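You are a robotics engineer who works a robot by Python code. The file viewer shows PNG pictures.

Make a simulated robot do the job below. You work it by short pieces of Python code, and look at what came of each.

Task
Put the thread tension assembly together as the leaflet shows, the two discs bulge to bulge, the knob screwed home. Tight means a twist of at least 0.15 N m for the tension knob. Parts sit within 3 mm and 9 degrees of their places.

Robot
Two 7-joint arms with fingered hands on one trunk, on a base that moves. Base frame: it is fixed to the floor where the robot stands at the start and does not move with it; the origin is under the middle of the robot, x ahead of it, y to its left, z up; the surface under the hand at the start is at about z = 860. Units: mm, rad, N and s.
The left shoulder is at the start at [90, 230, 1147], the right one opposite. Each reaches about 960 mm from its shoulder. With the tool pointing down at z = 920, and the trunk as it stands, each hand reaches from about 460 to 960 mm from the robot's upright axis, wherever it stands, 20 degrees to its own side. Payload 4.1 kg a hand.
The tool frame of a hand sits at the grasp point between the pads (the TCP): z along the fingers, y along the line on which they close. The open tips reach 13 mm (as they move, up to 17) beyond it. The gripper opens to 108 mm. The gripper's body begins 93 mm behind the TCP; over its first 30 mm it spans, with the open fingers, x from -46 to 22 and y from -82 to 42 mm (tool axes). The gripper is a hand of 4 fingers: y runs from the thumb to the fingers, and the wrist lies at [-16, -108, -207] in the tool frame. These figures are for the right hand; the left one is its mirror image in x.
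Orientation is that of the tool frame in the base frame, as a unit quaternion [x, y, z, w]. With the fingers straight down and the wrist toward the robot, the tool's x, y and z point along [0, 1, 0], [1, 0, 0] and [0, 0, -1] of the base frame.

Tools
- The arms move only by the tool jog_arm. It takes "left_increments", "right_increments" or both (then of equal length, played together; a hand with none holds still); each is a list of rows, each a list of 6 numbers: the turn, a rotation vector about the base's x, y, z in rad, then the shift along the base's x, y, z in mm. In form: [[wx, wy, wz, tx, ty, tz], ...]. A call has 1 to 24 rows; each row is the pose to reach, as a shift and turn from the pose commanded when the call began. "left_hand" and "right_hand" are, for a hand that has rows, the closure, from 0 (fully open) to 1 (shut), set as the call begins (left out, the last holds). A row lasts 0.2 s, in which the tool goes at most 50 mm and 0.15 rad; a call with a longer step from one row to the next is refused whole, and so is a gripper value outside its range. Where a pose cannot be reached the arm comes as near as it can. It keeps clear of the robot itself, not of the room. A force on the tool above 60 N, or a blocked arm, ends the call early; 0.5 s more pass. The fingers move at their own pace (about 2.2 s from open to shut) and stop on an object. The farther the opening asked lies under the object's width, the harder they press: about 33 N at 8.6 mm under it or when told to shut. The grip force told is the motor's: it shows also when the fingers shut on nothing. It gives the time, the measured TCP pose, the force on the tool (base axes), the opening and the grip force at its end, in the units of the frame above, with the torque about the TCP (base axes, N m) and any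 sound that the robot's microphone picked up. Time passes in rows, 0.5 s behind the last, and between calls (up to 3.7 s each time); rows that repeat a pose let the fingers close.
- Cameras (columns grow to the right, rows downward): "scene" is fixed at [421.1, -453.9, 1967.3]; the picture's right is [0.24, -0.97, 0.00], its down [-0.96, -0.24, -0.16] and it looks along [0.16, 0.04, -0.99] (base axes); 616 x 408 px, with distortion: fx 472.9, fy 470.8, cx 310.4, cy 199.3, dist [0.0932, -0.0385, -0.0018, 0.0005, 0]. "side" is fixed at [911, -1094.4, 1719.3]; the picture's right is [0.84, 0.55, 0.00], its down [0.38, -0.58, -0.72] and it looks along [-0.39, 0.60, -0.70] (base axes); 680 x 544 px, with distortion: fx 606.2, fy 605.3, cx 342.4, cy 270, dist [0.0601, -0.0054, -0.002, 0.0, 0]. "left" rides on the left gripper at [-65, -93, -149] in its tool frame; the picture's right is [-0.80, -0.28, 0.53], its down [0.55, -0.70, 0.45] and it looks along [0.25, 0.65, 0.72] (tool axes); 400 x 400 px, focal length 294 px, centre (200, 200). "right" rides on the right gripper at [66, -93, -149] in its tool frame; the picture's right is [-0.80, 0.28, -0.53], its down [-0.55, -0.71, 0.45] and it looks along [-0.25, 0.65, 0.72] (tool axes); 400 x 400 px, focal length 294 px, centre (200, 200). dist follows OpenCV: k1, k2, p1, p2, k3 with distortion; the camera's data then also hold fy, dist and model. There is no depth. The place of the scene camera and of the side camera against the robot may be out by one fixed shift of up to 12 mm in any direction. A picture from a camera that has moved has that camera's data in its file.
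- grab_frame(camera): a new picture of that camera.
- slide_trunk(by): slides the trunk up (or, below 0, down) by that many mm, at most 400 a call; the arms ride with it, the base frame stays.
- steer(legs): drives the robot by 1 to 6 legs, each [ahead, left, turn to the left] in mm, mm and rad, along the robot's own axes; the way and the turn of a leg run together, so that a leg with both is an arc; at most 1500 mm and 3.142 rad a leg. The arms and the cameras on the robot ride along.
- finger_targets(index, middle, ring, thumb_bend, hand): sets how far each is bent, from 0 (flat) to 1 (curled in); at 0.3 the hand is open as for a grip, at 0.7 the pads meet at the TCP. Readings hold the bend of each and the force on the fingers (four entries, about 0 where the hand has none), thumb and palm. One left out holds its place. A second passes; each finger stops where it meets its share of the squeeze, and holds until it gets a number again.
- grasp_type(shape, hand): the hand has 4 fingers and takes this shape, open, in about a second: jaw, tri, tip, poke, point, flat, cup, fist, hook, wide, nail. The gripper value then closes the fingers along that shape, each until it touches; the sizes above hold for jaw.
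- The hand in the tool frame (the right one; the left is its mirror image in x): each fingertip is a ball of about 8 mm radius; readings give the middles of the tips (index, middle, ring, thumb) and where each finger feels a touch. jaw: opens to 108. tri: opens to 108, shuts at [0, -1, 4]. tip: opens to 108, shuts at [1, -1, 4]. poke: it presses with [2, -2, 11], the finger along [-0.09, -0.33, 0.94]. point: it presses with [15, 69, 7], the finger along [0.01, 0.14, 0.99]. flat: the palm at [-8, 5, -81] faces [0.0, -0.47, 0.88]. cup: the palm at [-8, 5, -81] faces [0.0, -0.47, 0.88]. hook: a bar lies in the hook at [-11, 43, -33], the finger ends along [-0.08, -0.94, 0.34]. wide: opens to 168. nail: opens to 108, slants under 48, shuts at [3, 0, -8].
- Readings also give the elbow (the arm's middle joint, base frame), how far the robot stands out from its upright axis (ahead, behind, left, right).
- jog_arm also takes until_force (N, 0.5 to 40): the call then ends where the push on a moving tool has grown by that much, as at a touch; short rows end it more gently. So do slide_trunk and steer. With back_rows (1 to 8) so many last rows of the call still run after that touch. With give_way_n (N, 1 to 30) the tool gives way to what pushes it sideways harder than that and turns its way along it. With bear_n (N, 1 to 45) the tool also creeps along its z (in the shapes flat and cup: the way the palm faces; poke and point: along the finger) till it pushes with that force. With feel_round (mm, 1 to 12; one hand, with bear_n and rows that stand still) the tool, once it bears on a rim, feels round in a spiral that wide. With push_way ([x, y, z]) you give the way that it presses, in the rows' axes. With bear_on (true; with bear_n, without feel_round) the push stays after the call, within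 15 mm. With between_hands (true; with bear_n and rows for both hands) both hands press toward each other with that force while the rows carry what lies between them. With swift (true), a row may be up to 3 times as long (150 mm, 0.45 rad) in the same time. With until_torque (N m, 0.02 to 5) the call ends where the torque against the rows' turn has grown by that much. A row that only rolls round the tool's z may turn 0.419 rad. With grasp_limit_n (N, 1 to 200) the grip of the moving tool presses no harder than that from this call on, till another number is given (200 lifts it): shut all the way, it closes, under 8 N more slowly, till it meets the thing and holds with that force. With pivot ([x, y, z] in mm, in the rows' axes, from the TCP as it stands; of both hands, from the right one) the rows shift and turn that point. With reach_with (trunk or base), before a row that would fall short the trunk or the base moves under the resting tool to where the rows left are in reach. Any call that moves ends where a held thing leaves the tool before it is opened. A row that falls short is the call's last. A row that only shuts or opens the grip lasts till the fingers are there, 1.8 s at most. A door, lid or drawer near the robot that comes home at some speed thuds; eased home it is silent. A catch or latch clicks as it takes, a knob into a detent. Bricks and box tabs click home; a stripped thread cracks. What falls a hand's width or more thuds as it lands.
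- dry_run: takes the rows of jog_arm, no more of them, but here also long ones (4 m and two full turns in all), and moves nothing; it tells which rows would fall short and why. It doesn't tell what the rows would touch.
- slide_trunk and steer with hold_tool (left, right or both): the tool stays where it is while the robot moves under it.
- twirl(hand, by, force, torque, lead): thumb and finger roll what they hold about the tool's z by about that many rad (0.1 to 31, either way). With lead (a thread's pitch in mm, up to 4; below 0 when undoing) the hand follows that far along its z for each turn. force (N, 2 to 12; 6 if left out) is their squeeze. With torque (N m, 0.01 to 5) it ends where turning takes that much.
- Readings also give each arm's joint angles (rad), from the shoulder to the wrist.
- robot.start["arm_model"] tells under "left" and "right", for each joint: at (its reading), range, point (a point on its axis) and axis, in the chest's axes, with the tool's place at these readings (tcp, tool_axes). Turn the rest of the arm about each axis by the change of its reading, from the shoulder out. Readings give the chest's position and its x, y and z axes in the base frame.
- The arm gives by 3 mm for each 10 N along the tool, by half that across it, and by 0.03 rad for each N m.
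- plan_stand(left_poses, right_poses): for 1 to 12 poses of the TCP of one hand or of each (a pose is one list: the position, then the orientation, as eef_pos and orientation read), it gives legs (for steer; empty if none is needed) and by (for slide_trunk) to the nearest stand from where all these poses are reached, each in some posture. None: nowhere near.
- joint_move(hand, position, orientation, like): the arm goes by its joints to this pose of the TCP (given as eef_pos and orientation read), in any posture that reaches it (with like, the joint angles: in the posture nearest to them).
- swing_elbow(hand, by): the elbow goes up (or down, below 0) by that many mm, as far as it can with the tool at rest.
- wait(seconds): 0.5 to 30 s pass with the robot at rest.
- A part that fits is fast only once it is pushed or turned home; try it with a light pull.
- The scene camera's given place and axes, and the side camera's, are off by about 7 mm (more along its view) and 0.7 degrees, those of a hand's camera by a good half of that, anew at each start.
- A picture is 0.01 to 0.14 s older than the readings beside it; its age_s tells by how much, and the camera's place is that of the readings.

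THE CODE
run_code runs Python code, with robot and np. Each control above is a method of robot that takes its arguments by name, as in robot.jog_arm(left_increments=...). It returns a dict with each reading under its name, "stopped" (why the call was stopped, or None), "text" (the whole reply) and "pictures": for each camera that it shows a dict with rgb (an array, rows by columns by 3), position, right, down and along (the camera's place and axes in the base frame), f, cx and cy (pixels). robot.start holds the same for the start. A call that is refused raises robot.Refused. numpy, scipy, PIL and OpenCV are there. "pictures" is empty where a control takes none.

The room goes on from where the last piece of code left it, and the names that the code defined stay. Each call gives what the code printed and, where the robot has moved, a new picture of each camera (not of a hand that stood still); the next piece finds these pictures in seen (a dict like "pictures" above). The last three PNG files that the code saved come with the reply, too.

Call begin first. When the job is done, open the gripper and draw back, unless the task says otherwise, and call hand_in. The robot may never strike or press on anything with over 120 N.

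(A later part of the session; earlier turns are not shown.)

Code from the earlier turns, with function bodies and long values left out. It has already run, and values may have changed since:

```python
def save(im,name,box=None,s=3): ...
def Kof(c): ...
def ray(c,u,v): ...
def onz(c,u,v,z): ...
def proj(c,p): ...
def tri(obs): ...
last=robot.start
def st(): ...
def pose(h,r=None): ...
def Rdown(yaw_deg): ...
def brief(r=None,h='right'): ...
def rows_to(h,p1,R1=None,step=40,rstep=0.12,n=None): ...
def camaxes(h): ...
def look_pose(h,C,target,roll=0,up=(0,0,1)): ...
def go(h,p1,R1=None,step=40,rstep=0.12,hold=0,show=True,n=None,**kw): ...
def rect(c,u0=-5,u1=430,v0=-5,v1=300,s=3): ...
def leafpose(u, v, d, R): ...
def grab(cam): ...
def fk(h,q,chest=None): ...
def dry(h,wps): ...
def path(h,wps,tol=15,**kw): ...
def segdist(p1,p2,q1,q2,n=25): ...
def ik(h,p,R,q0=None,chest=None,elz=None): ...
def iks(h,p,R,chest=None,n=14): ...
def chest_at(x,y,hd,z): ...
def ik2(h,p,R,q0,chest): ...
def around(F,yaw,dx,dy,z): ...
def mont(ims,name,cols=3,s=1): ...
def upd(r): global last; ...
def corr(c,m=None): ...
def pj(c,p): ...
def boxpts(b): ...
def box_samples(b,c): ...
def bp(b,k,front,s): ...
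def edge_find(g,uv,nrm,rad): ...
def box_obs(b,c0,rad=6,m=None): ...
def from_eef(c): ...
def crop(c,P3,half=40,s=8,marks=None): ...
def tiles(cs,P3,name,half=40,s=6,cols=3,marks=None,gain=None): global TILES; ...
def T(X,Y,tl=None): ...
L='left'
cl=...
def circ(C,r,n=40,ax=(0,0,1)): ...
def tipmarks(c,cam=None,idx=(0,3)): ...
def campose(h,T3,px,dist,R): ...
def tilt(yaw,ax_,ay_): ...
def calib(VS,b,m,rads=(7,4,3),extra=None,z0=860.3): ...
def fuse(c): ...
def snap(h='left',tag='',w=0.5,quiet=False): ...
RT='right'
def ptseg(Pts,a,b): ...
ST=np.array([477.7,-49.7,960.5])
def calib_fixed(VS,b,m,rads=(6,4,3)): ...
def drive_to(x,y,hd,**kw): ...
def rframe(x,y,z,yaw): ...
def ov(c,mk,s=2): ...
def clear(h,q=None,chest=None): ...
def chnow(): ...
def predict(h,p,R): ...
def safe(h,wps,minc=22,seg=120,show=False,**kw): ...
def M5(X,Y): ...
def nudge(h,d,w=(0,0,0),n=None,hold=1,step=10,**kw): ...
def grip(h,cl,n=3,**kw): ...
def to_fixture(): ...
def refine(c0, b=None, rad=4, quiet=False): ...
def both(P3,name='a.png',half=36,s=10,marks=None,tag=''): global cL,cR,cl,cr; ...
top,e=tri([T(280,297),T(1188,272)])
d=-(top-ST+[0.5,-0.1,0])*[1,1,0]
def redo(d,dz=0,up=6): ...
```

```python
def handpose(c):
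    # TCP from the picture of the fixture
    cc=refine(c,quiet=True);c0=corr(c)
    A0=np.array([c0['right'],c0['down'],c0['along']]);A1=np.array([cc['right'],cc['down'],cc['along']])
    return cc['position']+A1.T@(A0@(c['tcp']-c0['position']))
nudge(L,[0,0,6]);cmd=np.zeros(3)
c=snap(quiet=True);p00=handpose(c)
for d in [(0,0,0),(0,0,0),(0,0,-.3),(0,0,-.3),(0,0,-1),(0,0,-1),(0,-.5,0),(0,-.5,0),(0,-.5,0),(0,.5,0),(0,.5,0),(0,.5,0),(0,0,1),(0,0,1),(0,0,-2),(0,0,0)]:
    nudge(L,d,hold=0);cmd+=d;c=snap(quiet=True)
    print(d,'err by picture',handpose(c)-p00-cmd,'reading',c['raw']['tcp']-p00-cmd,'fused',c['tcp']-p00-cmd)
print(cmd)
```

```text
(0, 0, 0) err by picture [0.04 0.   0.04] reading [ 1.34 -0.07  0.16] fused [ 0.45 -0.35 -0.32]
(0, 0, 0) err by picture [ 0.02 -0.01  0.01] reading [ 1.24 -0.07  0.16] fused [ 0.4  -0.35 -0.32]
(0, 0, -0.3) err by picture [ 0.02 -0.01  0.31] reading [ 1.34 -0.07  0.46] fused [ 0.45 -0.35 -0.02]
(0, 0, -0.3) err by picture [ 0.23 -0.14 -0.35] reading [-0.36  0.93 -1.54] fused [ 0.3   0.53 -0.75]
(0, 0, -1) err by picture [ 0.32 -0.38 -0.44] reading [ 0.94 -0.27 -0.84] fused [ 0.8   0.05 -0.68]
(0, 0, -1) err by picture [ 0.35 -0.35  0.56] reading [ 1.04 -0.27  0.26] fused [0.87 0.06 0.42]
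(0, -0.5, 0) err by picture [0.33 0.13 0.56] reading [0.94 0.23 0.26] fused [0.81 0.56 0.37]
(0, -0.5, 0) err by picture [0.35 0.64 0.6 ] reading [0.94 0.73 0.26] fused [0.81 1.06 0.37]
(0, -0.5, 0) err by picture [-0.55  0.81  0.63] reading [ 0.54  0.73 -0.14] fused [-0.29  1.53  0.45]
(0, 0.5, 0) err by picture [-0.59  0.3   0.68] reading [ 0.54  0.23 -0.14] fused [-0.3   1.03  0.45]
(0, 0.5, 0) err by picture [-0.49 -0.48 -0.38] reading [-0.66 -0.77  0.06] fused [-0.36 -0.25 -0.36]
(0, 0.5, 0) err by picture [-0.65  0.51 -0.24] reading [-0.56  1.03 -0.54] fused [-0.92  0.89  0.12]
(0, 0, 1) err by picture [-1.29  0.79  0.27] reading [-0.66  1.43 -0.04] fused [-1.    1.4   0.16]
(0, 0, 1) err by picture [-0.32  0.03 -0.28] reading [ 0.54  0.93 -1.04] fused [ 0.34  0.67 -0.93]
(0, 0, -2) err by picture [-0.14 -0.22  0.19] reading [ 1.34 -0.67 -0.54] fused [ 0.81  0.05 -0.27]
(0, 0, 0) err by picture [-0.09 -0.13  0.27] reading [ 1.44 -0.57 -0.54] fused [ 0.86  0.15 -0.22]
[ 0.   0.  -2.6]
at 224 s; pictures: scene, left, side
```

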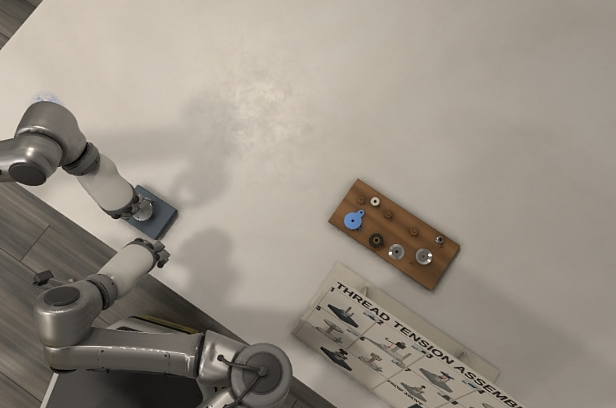

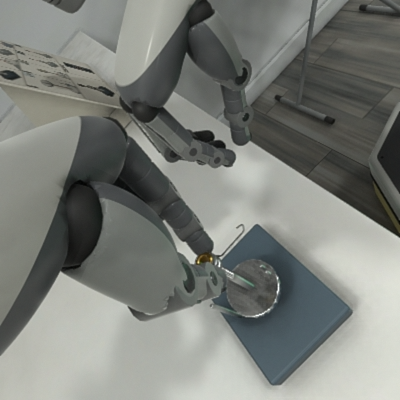

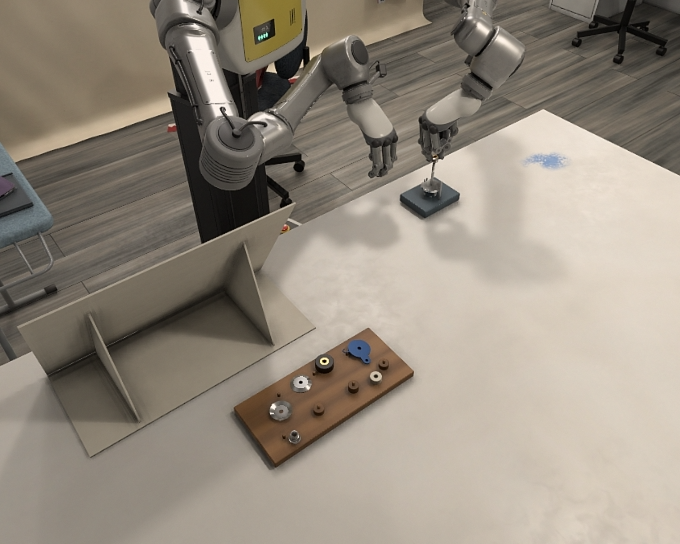

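```python
both(ST+[0,0,12],half=26,s=14,marks=[circ(ST+[0,0,17],5.6),circ(ST+[0,0,6],6.9),ST,ST+[0,0,17]])
print(handpose(cl),p00+cmd)
```

```text
tcp [477.52 -48.88 981.82] meanF [0.13, 0.2, -0.35] touch [[-0.8, 6.7, 4.3], None, None, [-0.6, -7.5, 3.2]]
   refine left 49 edges, shift [-0.86 -0.23  0.43] rms 0.46
   refine right 47 edges, shift [-0.14 -0.2   0.57] rms 0.09
[476.58 -49.17 982.3 ] [476.66 -49.03 982.04]
at 225 s; pictures: scene, side, a.png
```

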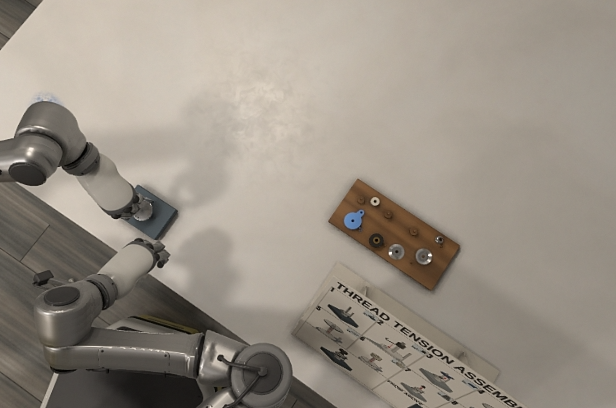

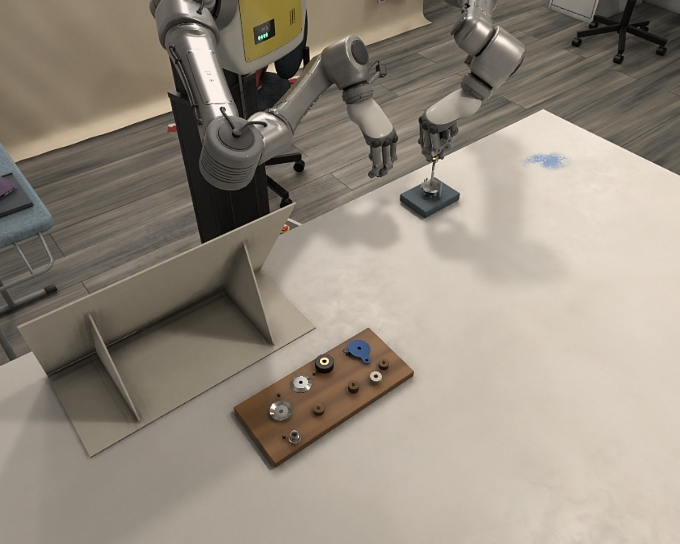

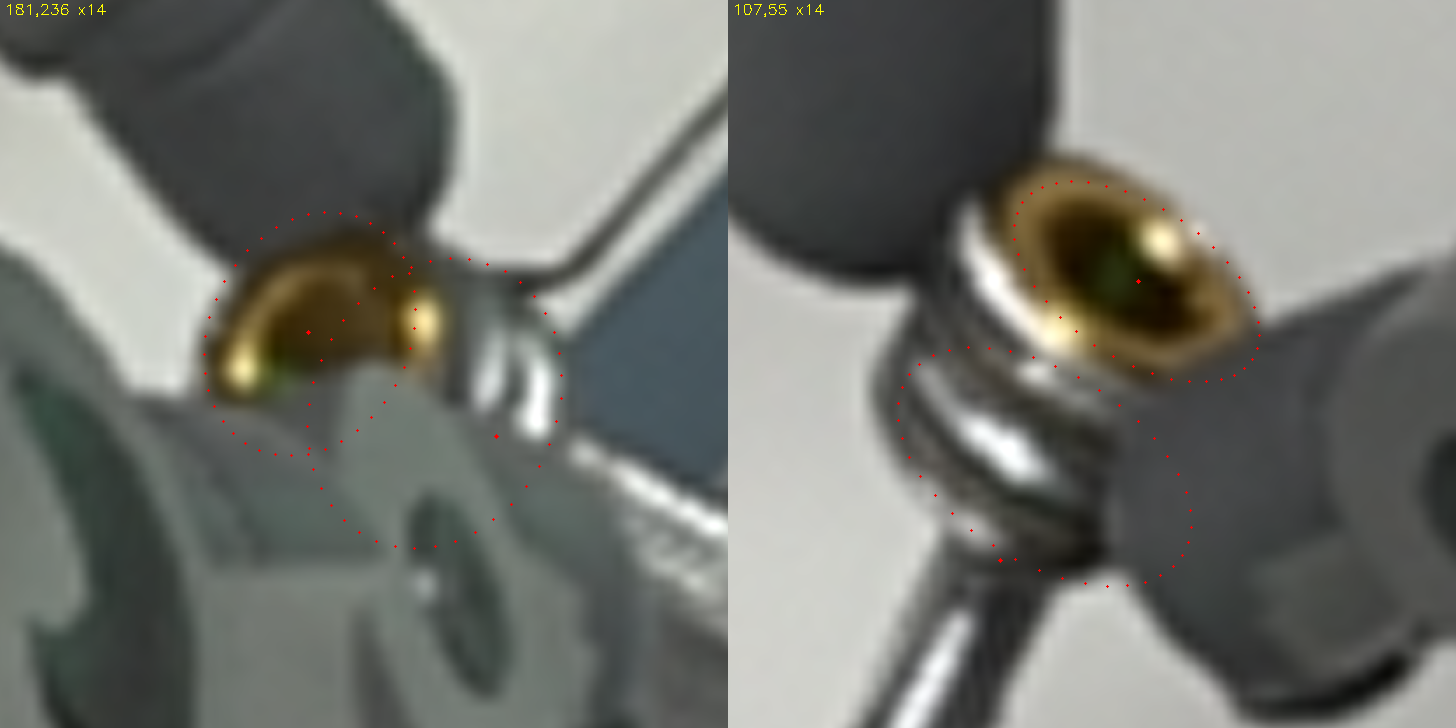

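```python
top,e=tri([T(322,340),T(1124,268)]);print('top',top,e,'rel stud',top-ST)
off=top-handpose(cl);print('off',off)
d=-(top-ST+[0.3,0,0]+[0,0.2,0])*[1,1,0];print(d)
nudge(L,d,hold=0)
r=nudge(L,[0,0,-20],step=1.2,hold=0,until_force=2);brief(h=L)
both(ST+[0,0,-5],half=36,s=10,marks=[ST])
```

```text
top [477.72 -48.83 977.7 ] [0.1, 0.1] rel stud [ 0.02  0.87 17.2 ]
off [ 1.14  0.35 -4.6 ]
[-0.32 -1.07 -0.  ]
t=229.2 stop=None p=[477.1 -50.1 961.8] yaw=-125.0 z=[0.004, 0.001, -1.0] F=[1.0, 0.7, 0.2] T=[0.03, -0.02, 0.02] open=7.6 gf=5.7 ff=[5.6, 0.1, 0.0, 0.0, 5.5, 0.0] elbow=[345.6, 306.1, 1198.7]
tcp [476.49 -50.22 962.35] meanF [0.44, 0.21, -0.28] touch [[-1.1, 6.4, 4.0], None, None, [-1.0, -6.9, 4.6]]
   refine left 46 edges, shift [ 0.15 -0.12 -0.48] rms 0.32
   refine right 47 edges, shift [-0.16 -0.15  0.59] rms 0.1
at 230 s; pictures: scene, left, side, a.png
```

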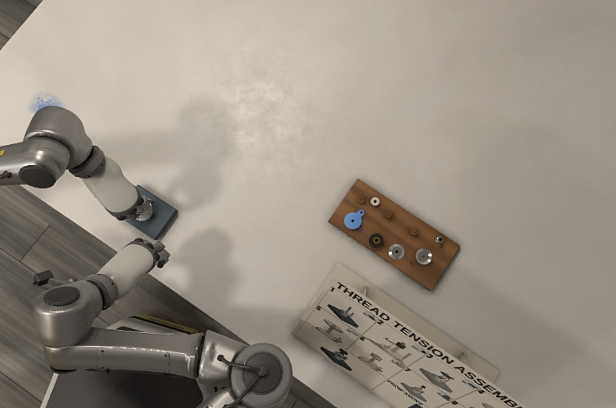

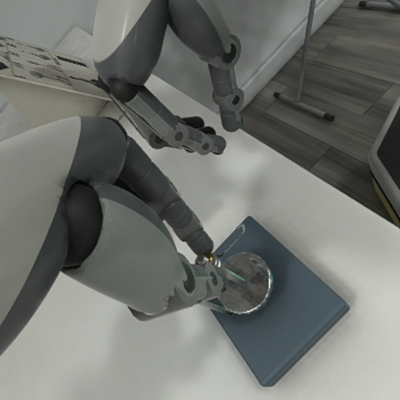

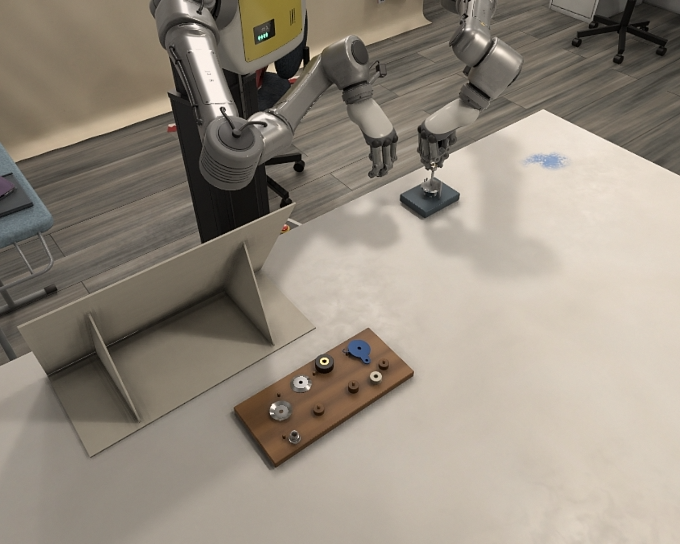

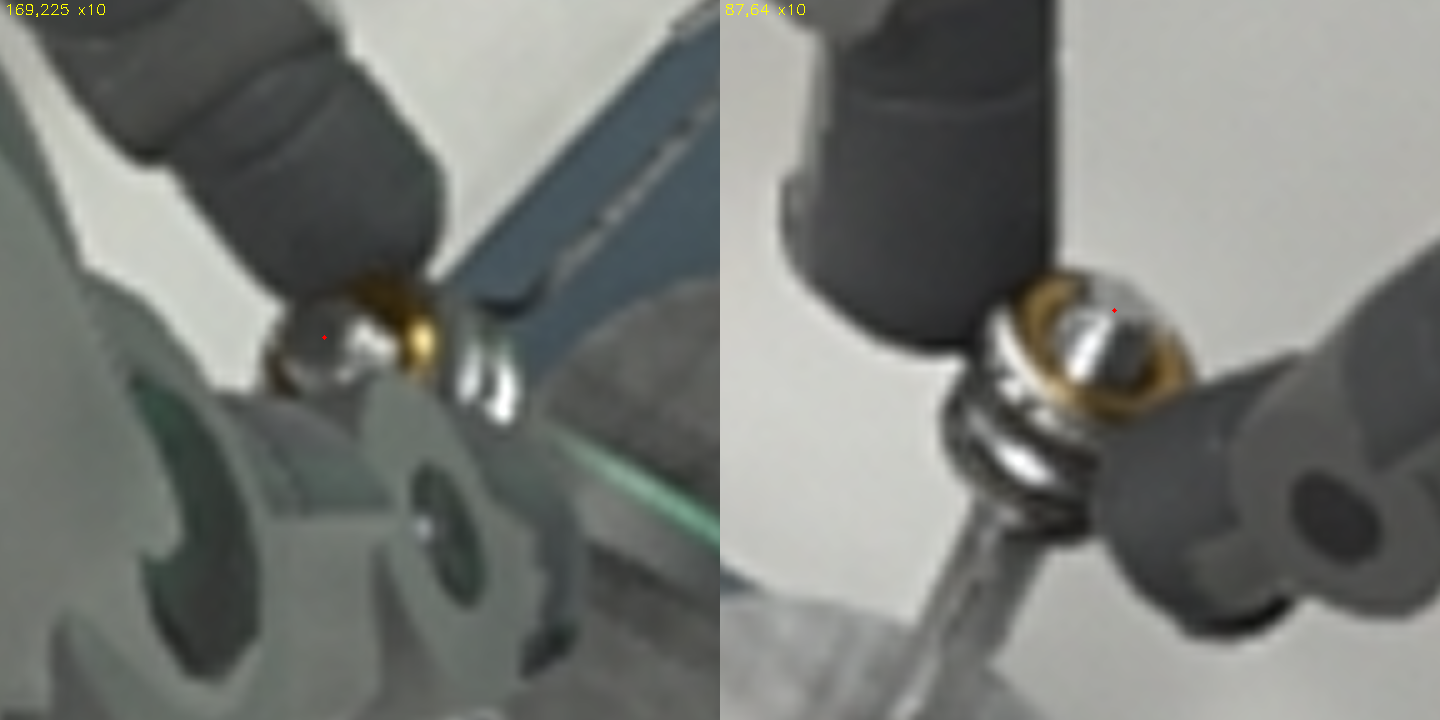

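```python
r=nudge(L,[0,0,-33],step=2.5,hold=0,until_force=2.5);brief(h=L)
PA,PB=np.array([461.7,-40.5,909.3]),np.array([459.5,-47.1,909.3]);PIN=np.array([504.6,-58.6,929.])
both((PA+PB)/2,half=30,s=12,marks=[PA,PB,PA-[0,0,8.8],PB-[0,0,8.8]])
```

```text
t=233.0 stop=None p=[477.  -50.6 928.6] yaw=-125.0 z=[0.004, 0.001, -1.0] F=[0.2, 0.5, 0.3] T=[0.04, 0.0, 0.02] open=7.6 gf=6.2 ff=[5.5, 0.0, 0.1, 0.0, 6.0, 0.0] elbow=[341.1, 301.5, 1181.7]
tcp [476.49 -50.72 928.41] meanF [-0.27, 1.24, 0.2] touch [[-0.6, 5.5, 4.2], None, None, [0.0, -8.2, 4.2]]
   refine left 43 edges, shift [-0.14 -0.28 -0.1 ] rms 0.08
   refine right 45 edges, shift [-0.19 -0.25  0.68] rms 0.09
at 234 s; pictures: scene, left, side, a.png
```

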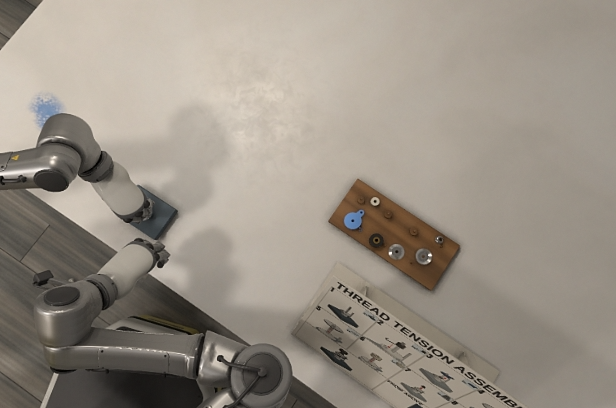

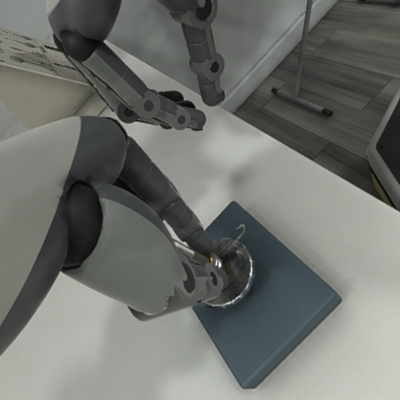

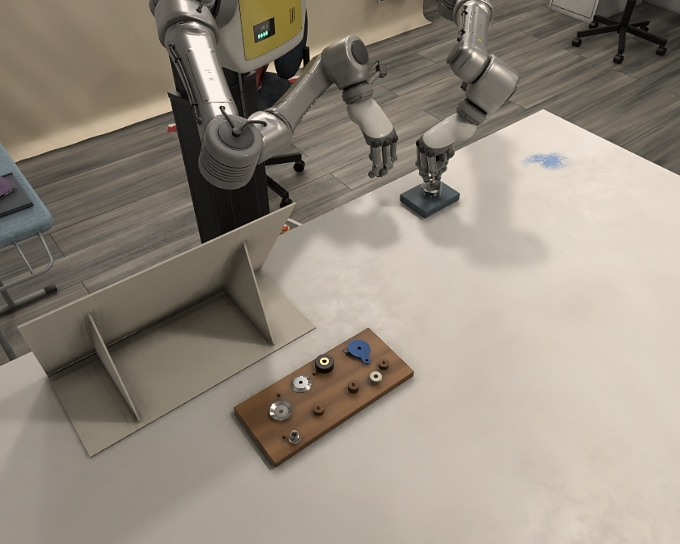

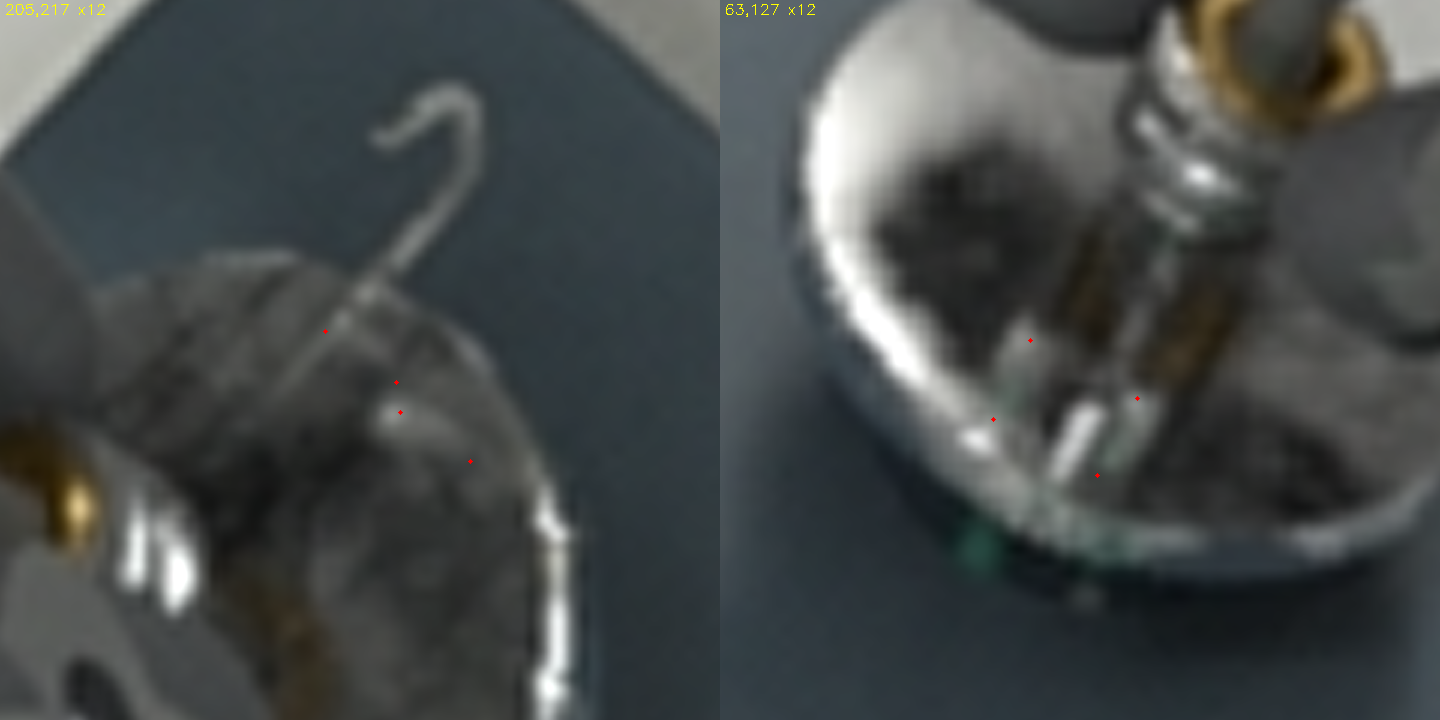

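```python
for nm,a,b_ in [('hook end',(378,138),(1090,405)),('hook top',(455,92),(1055,475))]:
    p,e=tri([T(*a),T(*b_)]);print(nm,p,e,np.degrees(np.arctan2(*(p-ST)[1::-1])),np.linalg.norm((p-ST)[:2]))
nudge(L,[0.2,0.5,0],w=[0,0,np.radians(-3.2)],n=2,pivot=[0.8,0.4,0])
both((PA+PB)/2,half=30,s=12,marks=[PA,PB,(PA+PB)/2+[0,0,3],ST*[1,1,0]+[0,0,912]+30*np.array([np.cos(np.radians(161.2)),np.sin(np.radians(161.2)),0])])
```

```text
hook end [450.11 -42.51 919.96] [0.2, 0.2] 165.38963307619332 28.507331694606577
hook top [445.97 -41.23 917.94] [0.0, 0.0] 165.05493258638373 32.84134082129924
tcp [477.2  -49.79 928.25] meanF [-0.85, 0.14, -0.16] touch [[0.0, 6.6, 3.6], None, None, [-0.4, -8.3, 4.4]]
   refine left 42 edges, shift [-0.18  0.03  0.06] rms 0.08
   refine right 45 edges, shift [ 0.03 -0.41  1.02] rms 0.09
at 235 s; pictures: scene, left, side, a.png
```

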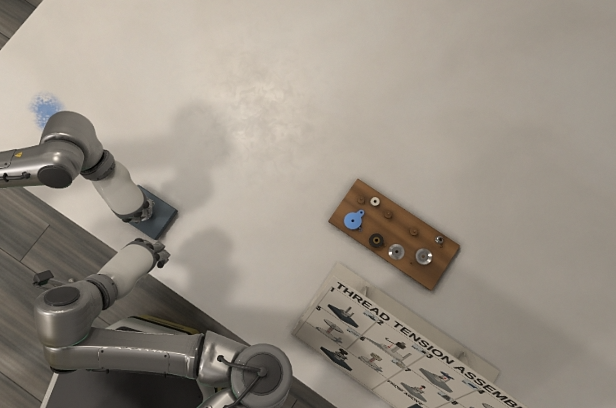

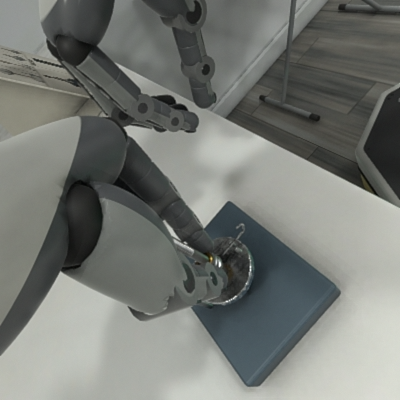

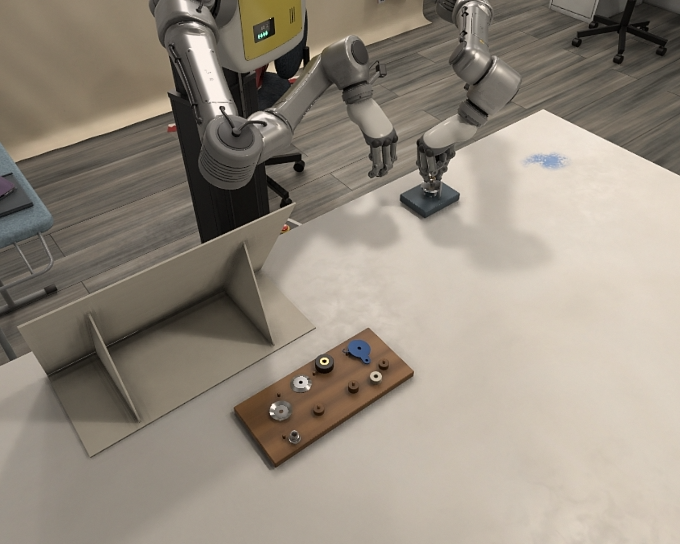

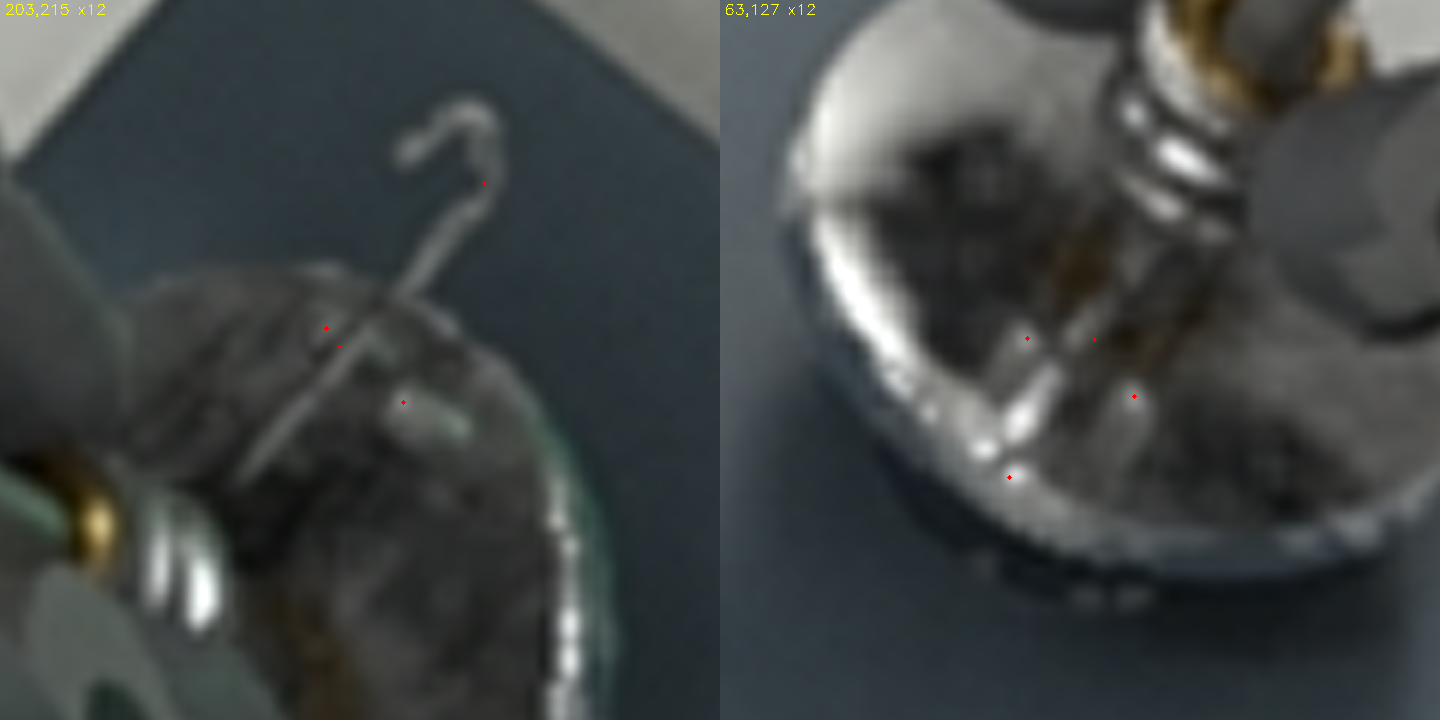

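```python
nudge(L,[-0.2,-0.3,0],w=[0,0,np.radians(1.1)],n=1,pivot=[0.8,0.4,0],hold=0)
r=nudge(L,[0,0,-8],step=1,hold=0,until_force=2);brief(h=L)
both((PA+PB)/2,half=30,s=12,marks=[PA,PB])
```

```text
t=237.0 stop=None p=[477.7 -50.4 922.6] yaw=-127.2 z=[-0.002, 0.001, -1.0] F=[0.5, 0.0, -0.5] T=[0.03, 0.03, 0.03] open=7.6 gf=5.7 ff=[5.7, 0.3, 0.0, 0.0, 5.5, 0.0] elbow=[340.0, 296.2, 1177.6]
tcp [476.43 -50.36 922.73] meanF [0.06, 0.12, 0.17] touch [[-0.5, 5.9, 3.9], None, None, [-0.1, -8.3, 4.8]]
   refine left 41 edges, shift [ 0.46  0.08 -0.61] rms 0.06
   refine right 44 edges, shift [ 0.04 -0.43  1.05] rms 0.1
at 238 s; pictures: scene, left, side, a.png
```

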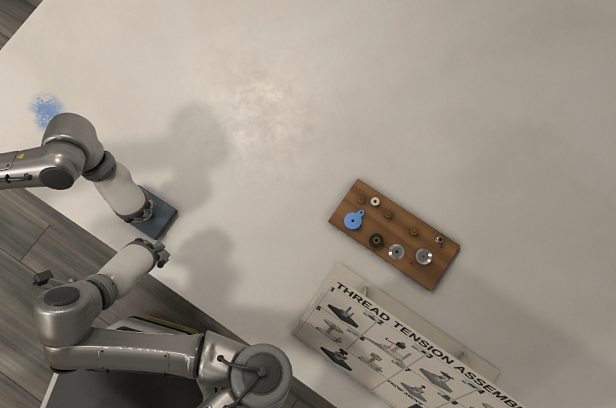

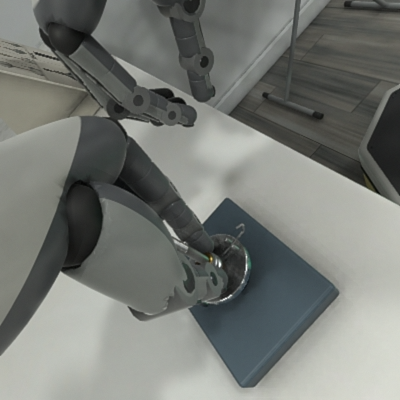

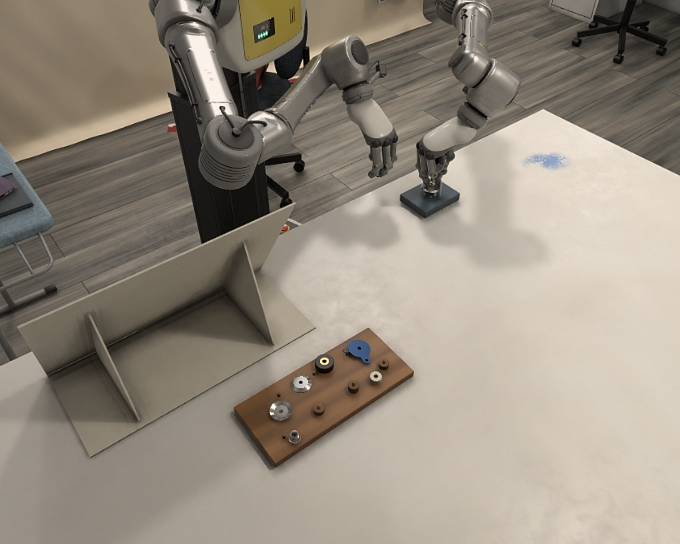

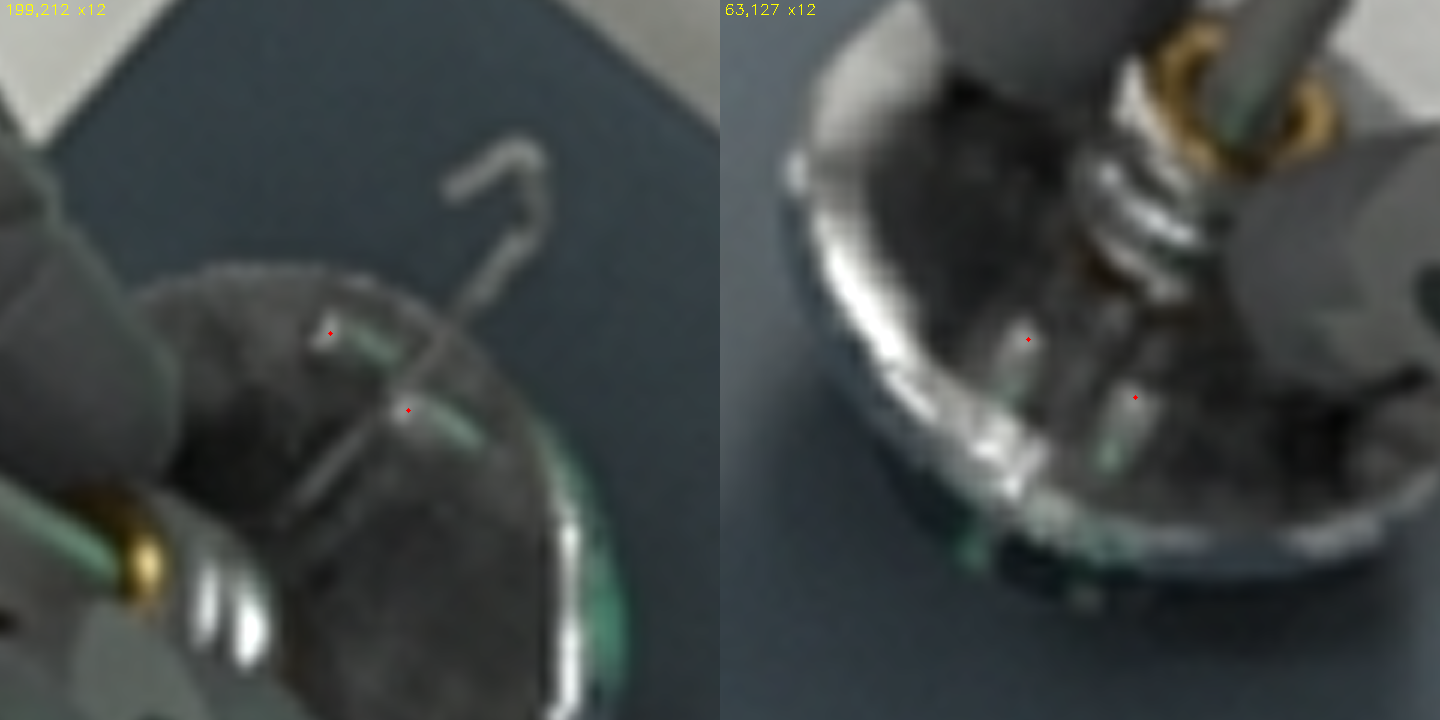

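```python
r=nudge(L,[0,0,-9],step=1,hold=0,until_force=2);brief(h=L);print(last.get('left_touch'))
grip(L,0.76,n=5)
nudge(L,[0,0,75],step=8,until_force=3);brief(h=L)
both(ST*[1,1,0]+[-6,2,910],half=45,s=8,marks=[PA,PB,circ(ST*[1,1,0]+[0,0,912.5],5.6)])
```

```text
>> stopped in row 3 (left hand): the force on the tool changed by as much as was asked; the commanded pose now lies on the row's line, as far along as the tool got
t=238.7 stop=stopped in row 3 (left hand): the force on the tool changed by as much as was asked; the commanded pose now lies on the row's line, as far along as the tool got p=[476.2 -49.6 918.8] yaw=-127.2 z=[-0.002, 0.001, -1.0] F=[0.6, -0.5, 1.5] T=[0.0, 0.04, 0.06] open=7.6 gf=5.4 ff=[5.9, 0.7, 0.0, 0.1, 5.9, 0.0] elbow=[339.9, 296.6, 1176.2]
[[-1.3, 5.6, 4.5], [2.6, 1.9, -43.5], None, [0.5, -8.2, 3.9]]
   grip 0.76 open 29.0 gf 0.1 ff [0.1, 1.5, 0.0, 0.0, 0.0, 0.0] tips [0.2, 20.8, 3.6] [1.0, -22.0, 3.1] F [1.7, -0.3, -1.0]
   >> stopped in row 3 (left hand): the force on the tool changed by as much as was asked; the commanded pose now lies on the row's line, as far along as the tool got
t=242.5 stop=stopped in row 3 (left hand): the force on the tool changed by as much as was asked; the commanded pose now lies on the row's line, as far along as the tool got p=[477.5 -48.7 933.4] yaw=-127.2 z=[-0.002, 0.001, -1.0] F=[1.3, -1.5, 5.3] T=[0.04, 0.06, -0.03] open=28.6 gf=0.1 ff=[0.0, 4.1, 0.1, 0.0, 0.0, 0.0] elbow=[341.7, 296.9, 1182.0]
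tcp [477.25 -47.98 933.98] meanF [1.98, -1.59, 3.97] touch [None, [3.9, 2.6, -29.3], None, None]
   refine left 43 edges, shift [ 0.41 -0.28 -0.06] rms 0.1
   refine right 44 edges, shift [ 0.03 -0.42  1.03] rms 0.09
at 243 s; pictures: scene, left, side, a.png
```

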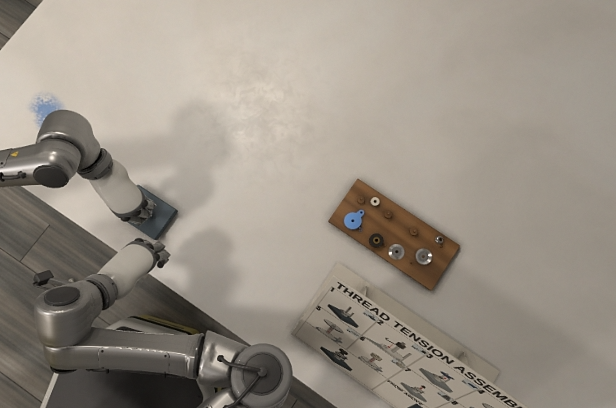

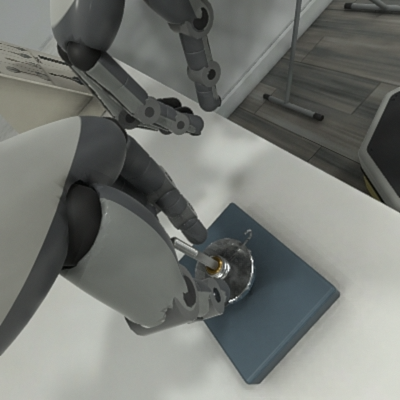

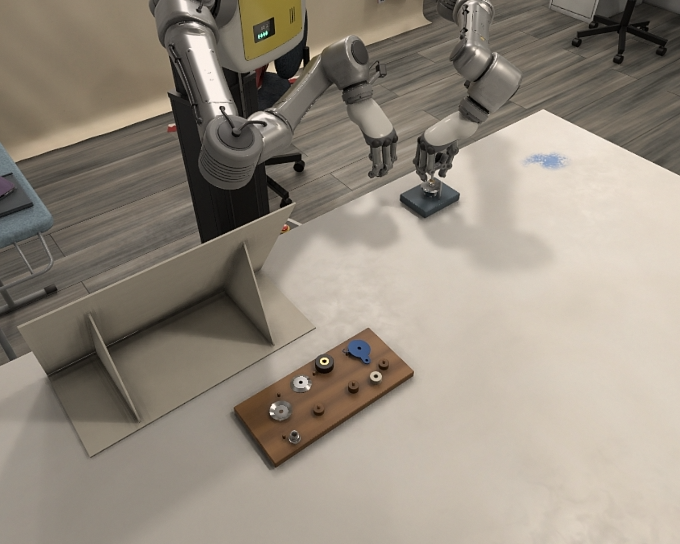

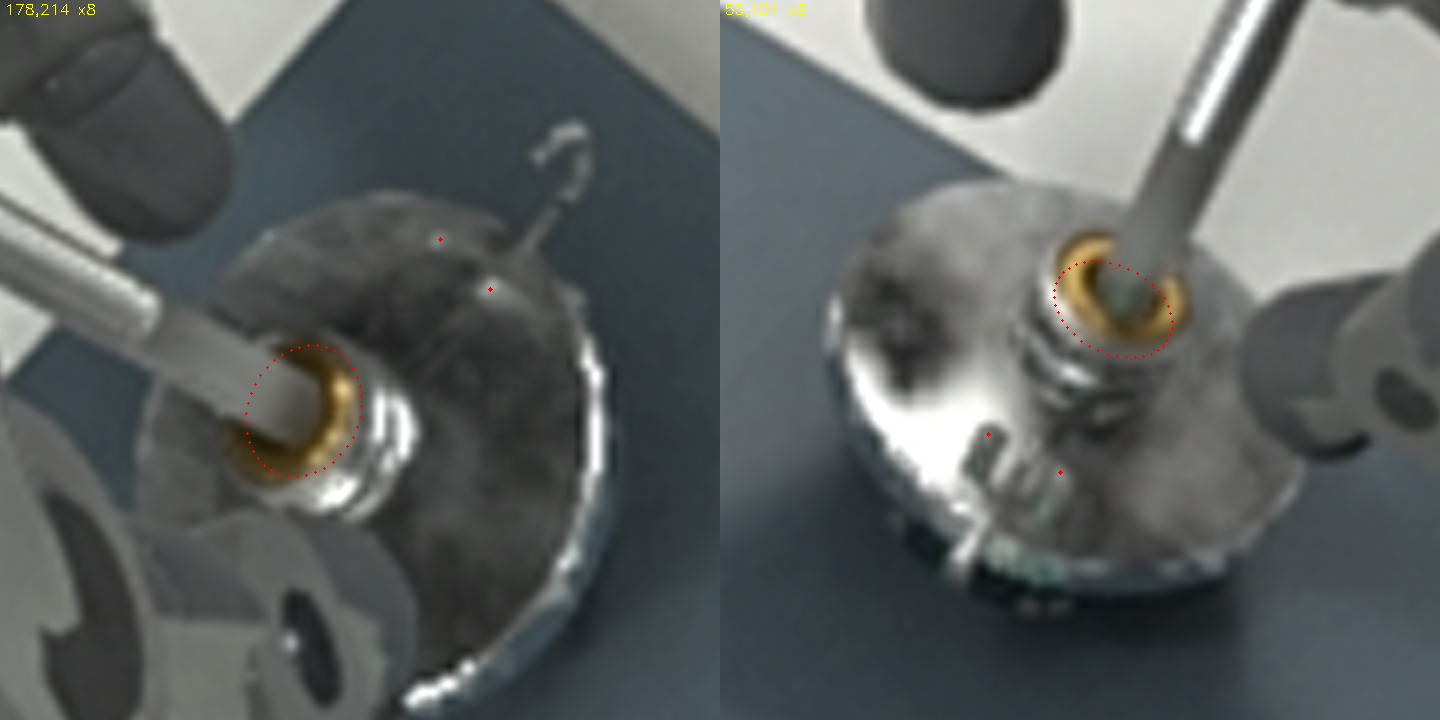

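```python
Rn=pose(L)[1]
nudge(L,Rn.apply([4,0,0])+[0,0,8],step=3);brief(h=L)
nudge(L,[0,0,60],step=8);brief(h=L);print(last['left_fingertips'])
safe(L,[([530,20,1000],Rdown(-100))])
both(ST*[1,1,0]+[-6,2,915],half=45,s=8,marks=[PA,PB,ST,PIN])
```

```text
t=244.3 stop=None p=[480.2 -50.3 941.3] yaw=-127.1 z=[0.0, 0.0, -1.0] F=[-0.6, 0.5, -0.2] T=[0.03, 0.0, 0.01] open=28.6 gf=0.0 ff=[0.0, 0.0, 0.0, 0.1, 0.0, 0.1] elbow=[345.2, 296.8, 1185.5]
t=246.6 stop=None p=[480.7 -51.3 997.6] yaw=-127.1 z=[0.0, 0.0, -1.0] F=[0.1, 0.1, -0.2] T=[-0.01, -0.01, 0.0] open=28.6 gf=0.1 ff=[0.1, 0.0, 0.0, 0.0, 0.0, 0.1] elbow=[347.2, 302.0, 1214.7]
[[0.2, 20.8, 3.6], [9.1, -4.5, -49.8], [26.1, -7.4, -60.6], [1.0, -22.0, 3.1]]
   clear 459.0 q [1.398, 0.668, -1.192, 1.497, 1.918, -1.086, -0.712]
tcp [ 529.26   19.95 1003.81] meanF [-0.1, -0.02, -0.07] touch None
   refine left 53 edges, shift [-0.06 -0.09 -0.08] rms 0.12
   refine right 48 edges, shift [ 0.02 -0.64  0.39] rms 0.09
at 249 s; pictures: scene, left, side, a.png
```

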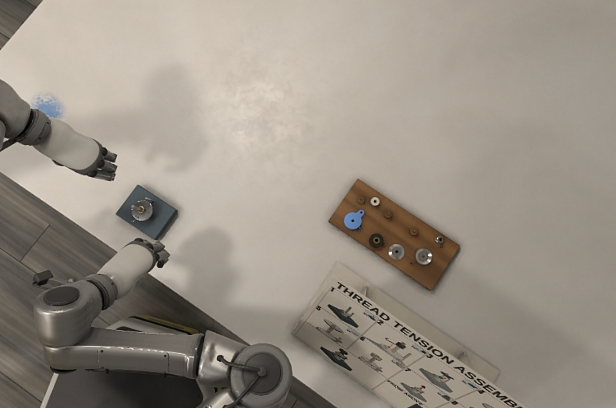

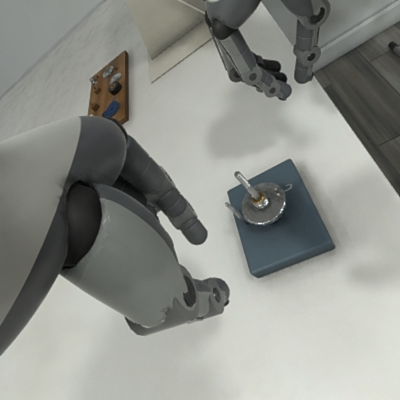

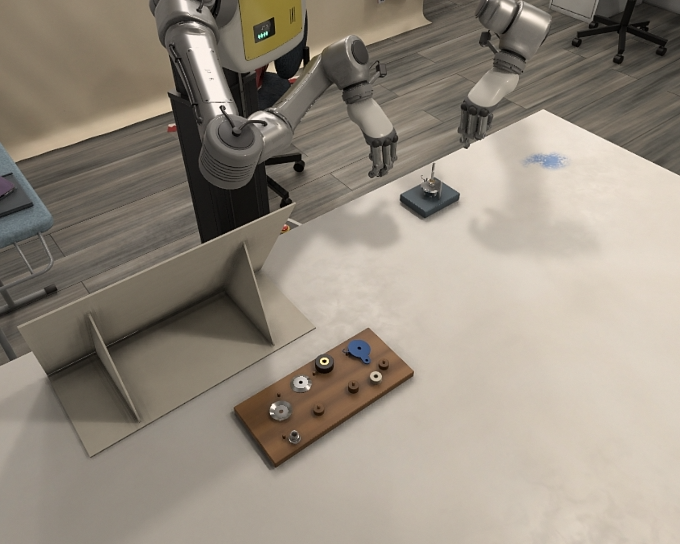

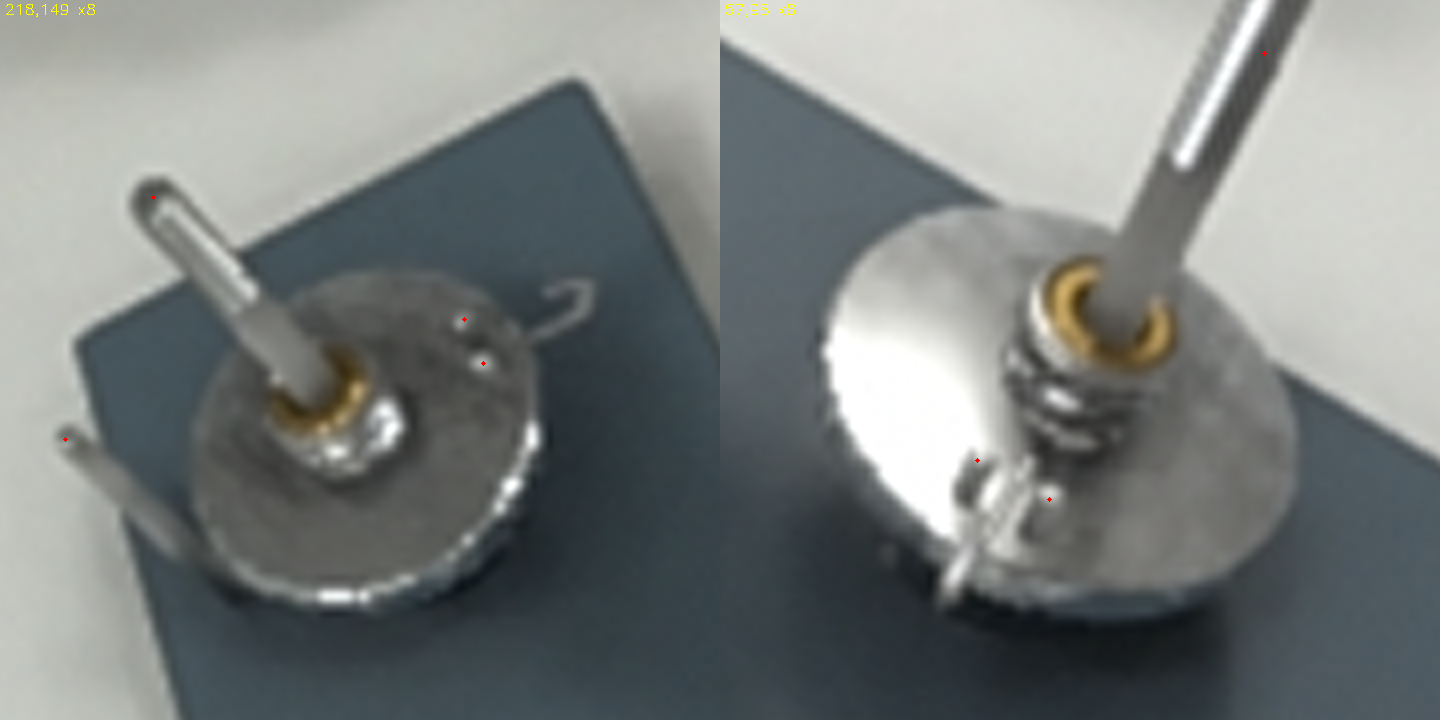

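```python
print('coil top',tri([T(320,390),T(1112,315)]))
def park_right():
    p,R=pose(RT)
    ok=path(RT,[([430,-190,max(p[2],960)],Rdown(10)),([450,-200,1090],Rdown(20)),([440,-220,1250],Rdown(15))],show=False);print('right parked',ok,last['right_joint angles']);return ok
def steer_to(x,y,hd,**kw):
    X,Y,H=last['robot x, y, heading'];dh=np.radians(hd)-H
    # one arc that ends at (x,y)
    c,s=np.cos(H+dh/2),np.sin(H+dh/2);k=1 if abs(dh)<1e-3 else (dh/2)/np.sin(dh/2)
    leg=[k*(c*(x-X)+s*(y-Y)),k*(-s*(x-X)+c*(y-Y)),dh]
    r=upd(robot.steer(legs=[leg],**kw));print('base',r['robot x, y, heading'],r['stopped'],'left tcp',r['left_eef_pos'],r['left_joint angles']);return r
park_right()
safe(L,[([570,0,1060],Rdown(-75))])
steer_to(-85,10,-45,hold_tool='left')
safe(L,[([620,-330,1060],Rdown(-85))])
steer_to(-15,-45,-86,hold_tool='left');print(clear(L),clear(RT))
```

```text
coil top (array([478.14, -49.6 , 914.94]), [0.3, 0.3])
right parked True [1.468, 1.429, -0.916, 2.206, 1.517, -1.346, 0.894]
   clear 457.0 q [1.51, 0.698, -1.274, 1.536, 1.731, -0.92, -0.171]
base [-85.3, 14.2, -0.779] None left tcp [568.5, 9.0, 1059.2] [1.201, 2.039, -1.407, 2.323, 1.735, -0.569, 0.01]
   clear 192.0 q [1.407, 1.133, -1.319, 1.642, 1.609, -0.855, 0.112]
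base [-12.4, -47.2, -1.499] None left tcp [620.8, -329.5, 1060.7] [1.103, 2.449, -1.599, 2.313, 1.742, -0.415, 0.087]
[371. 289. 279. 197. 277.] [633. 659. 650. 520. 617.]
at 272 s; pictures: scene, right, left, side
```

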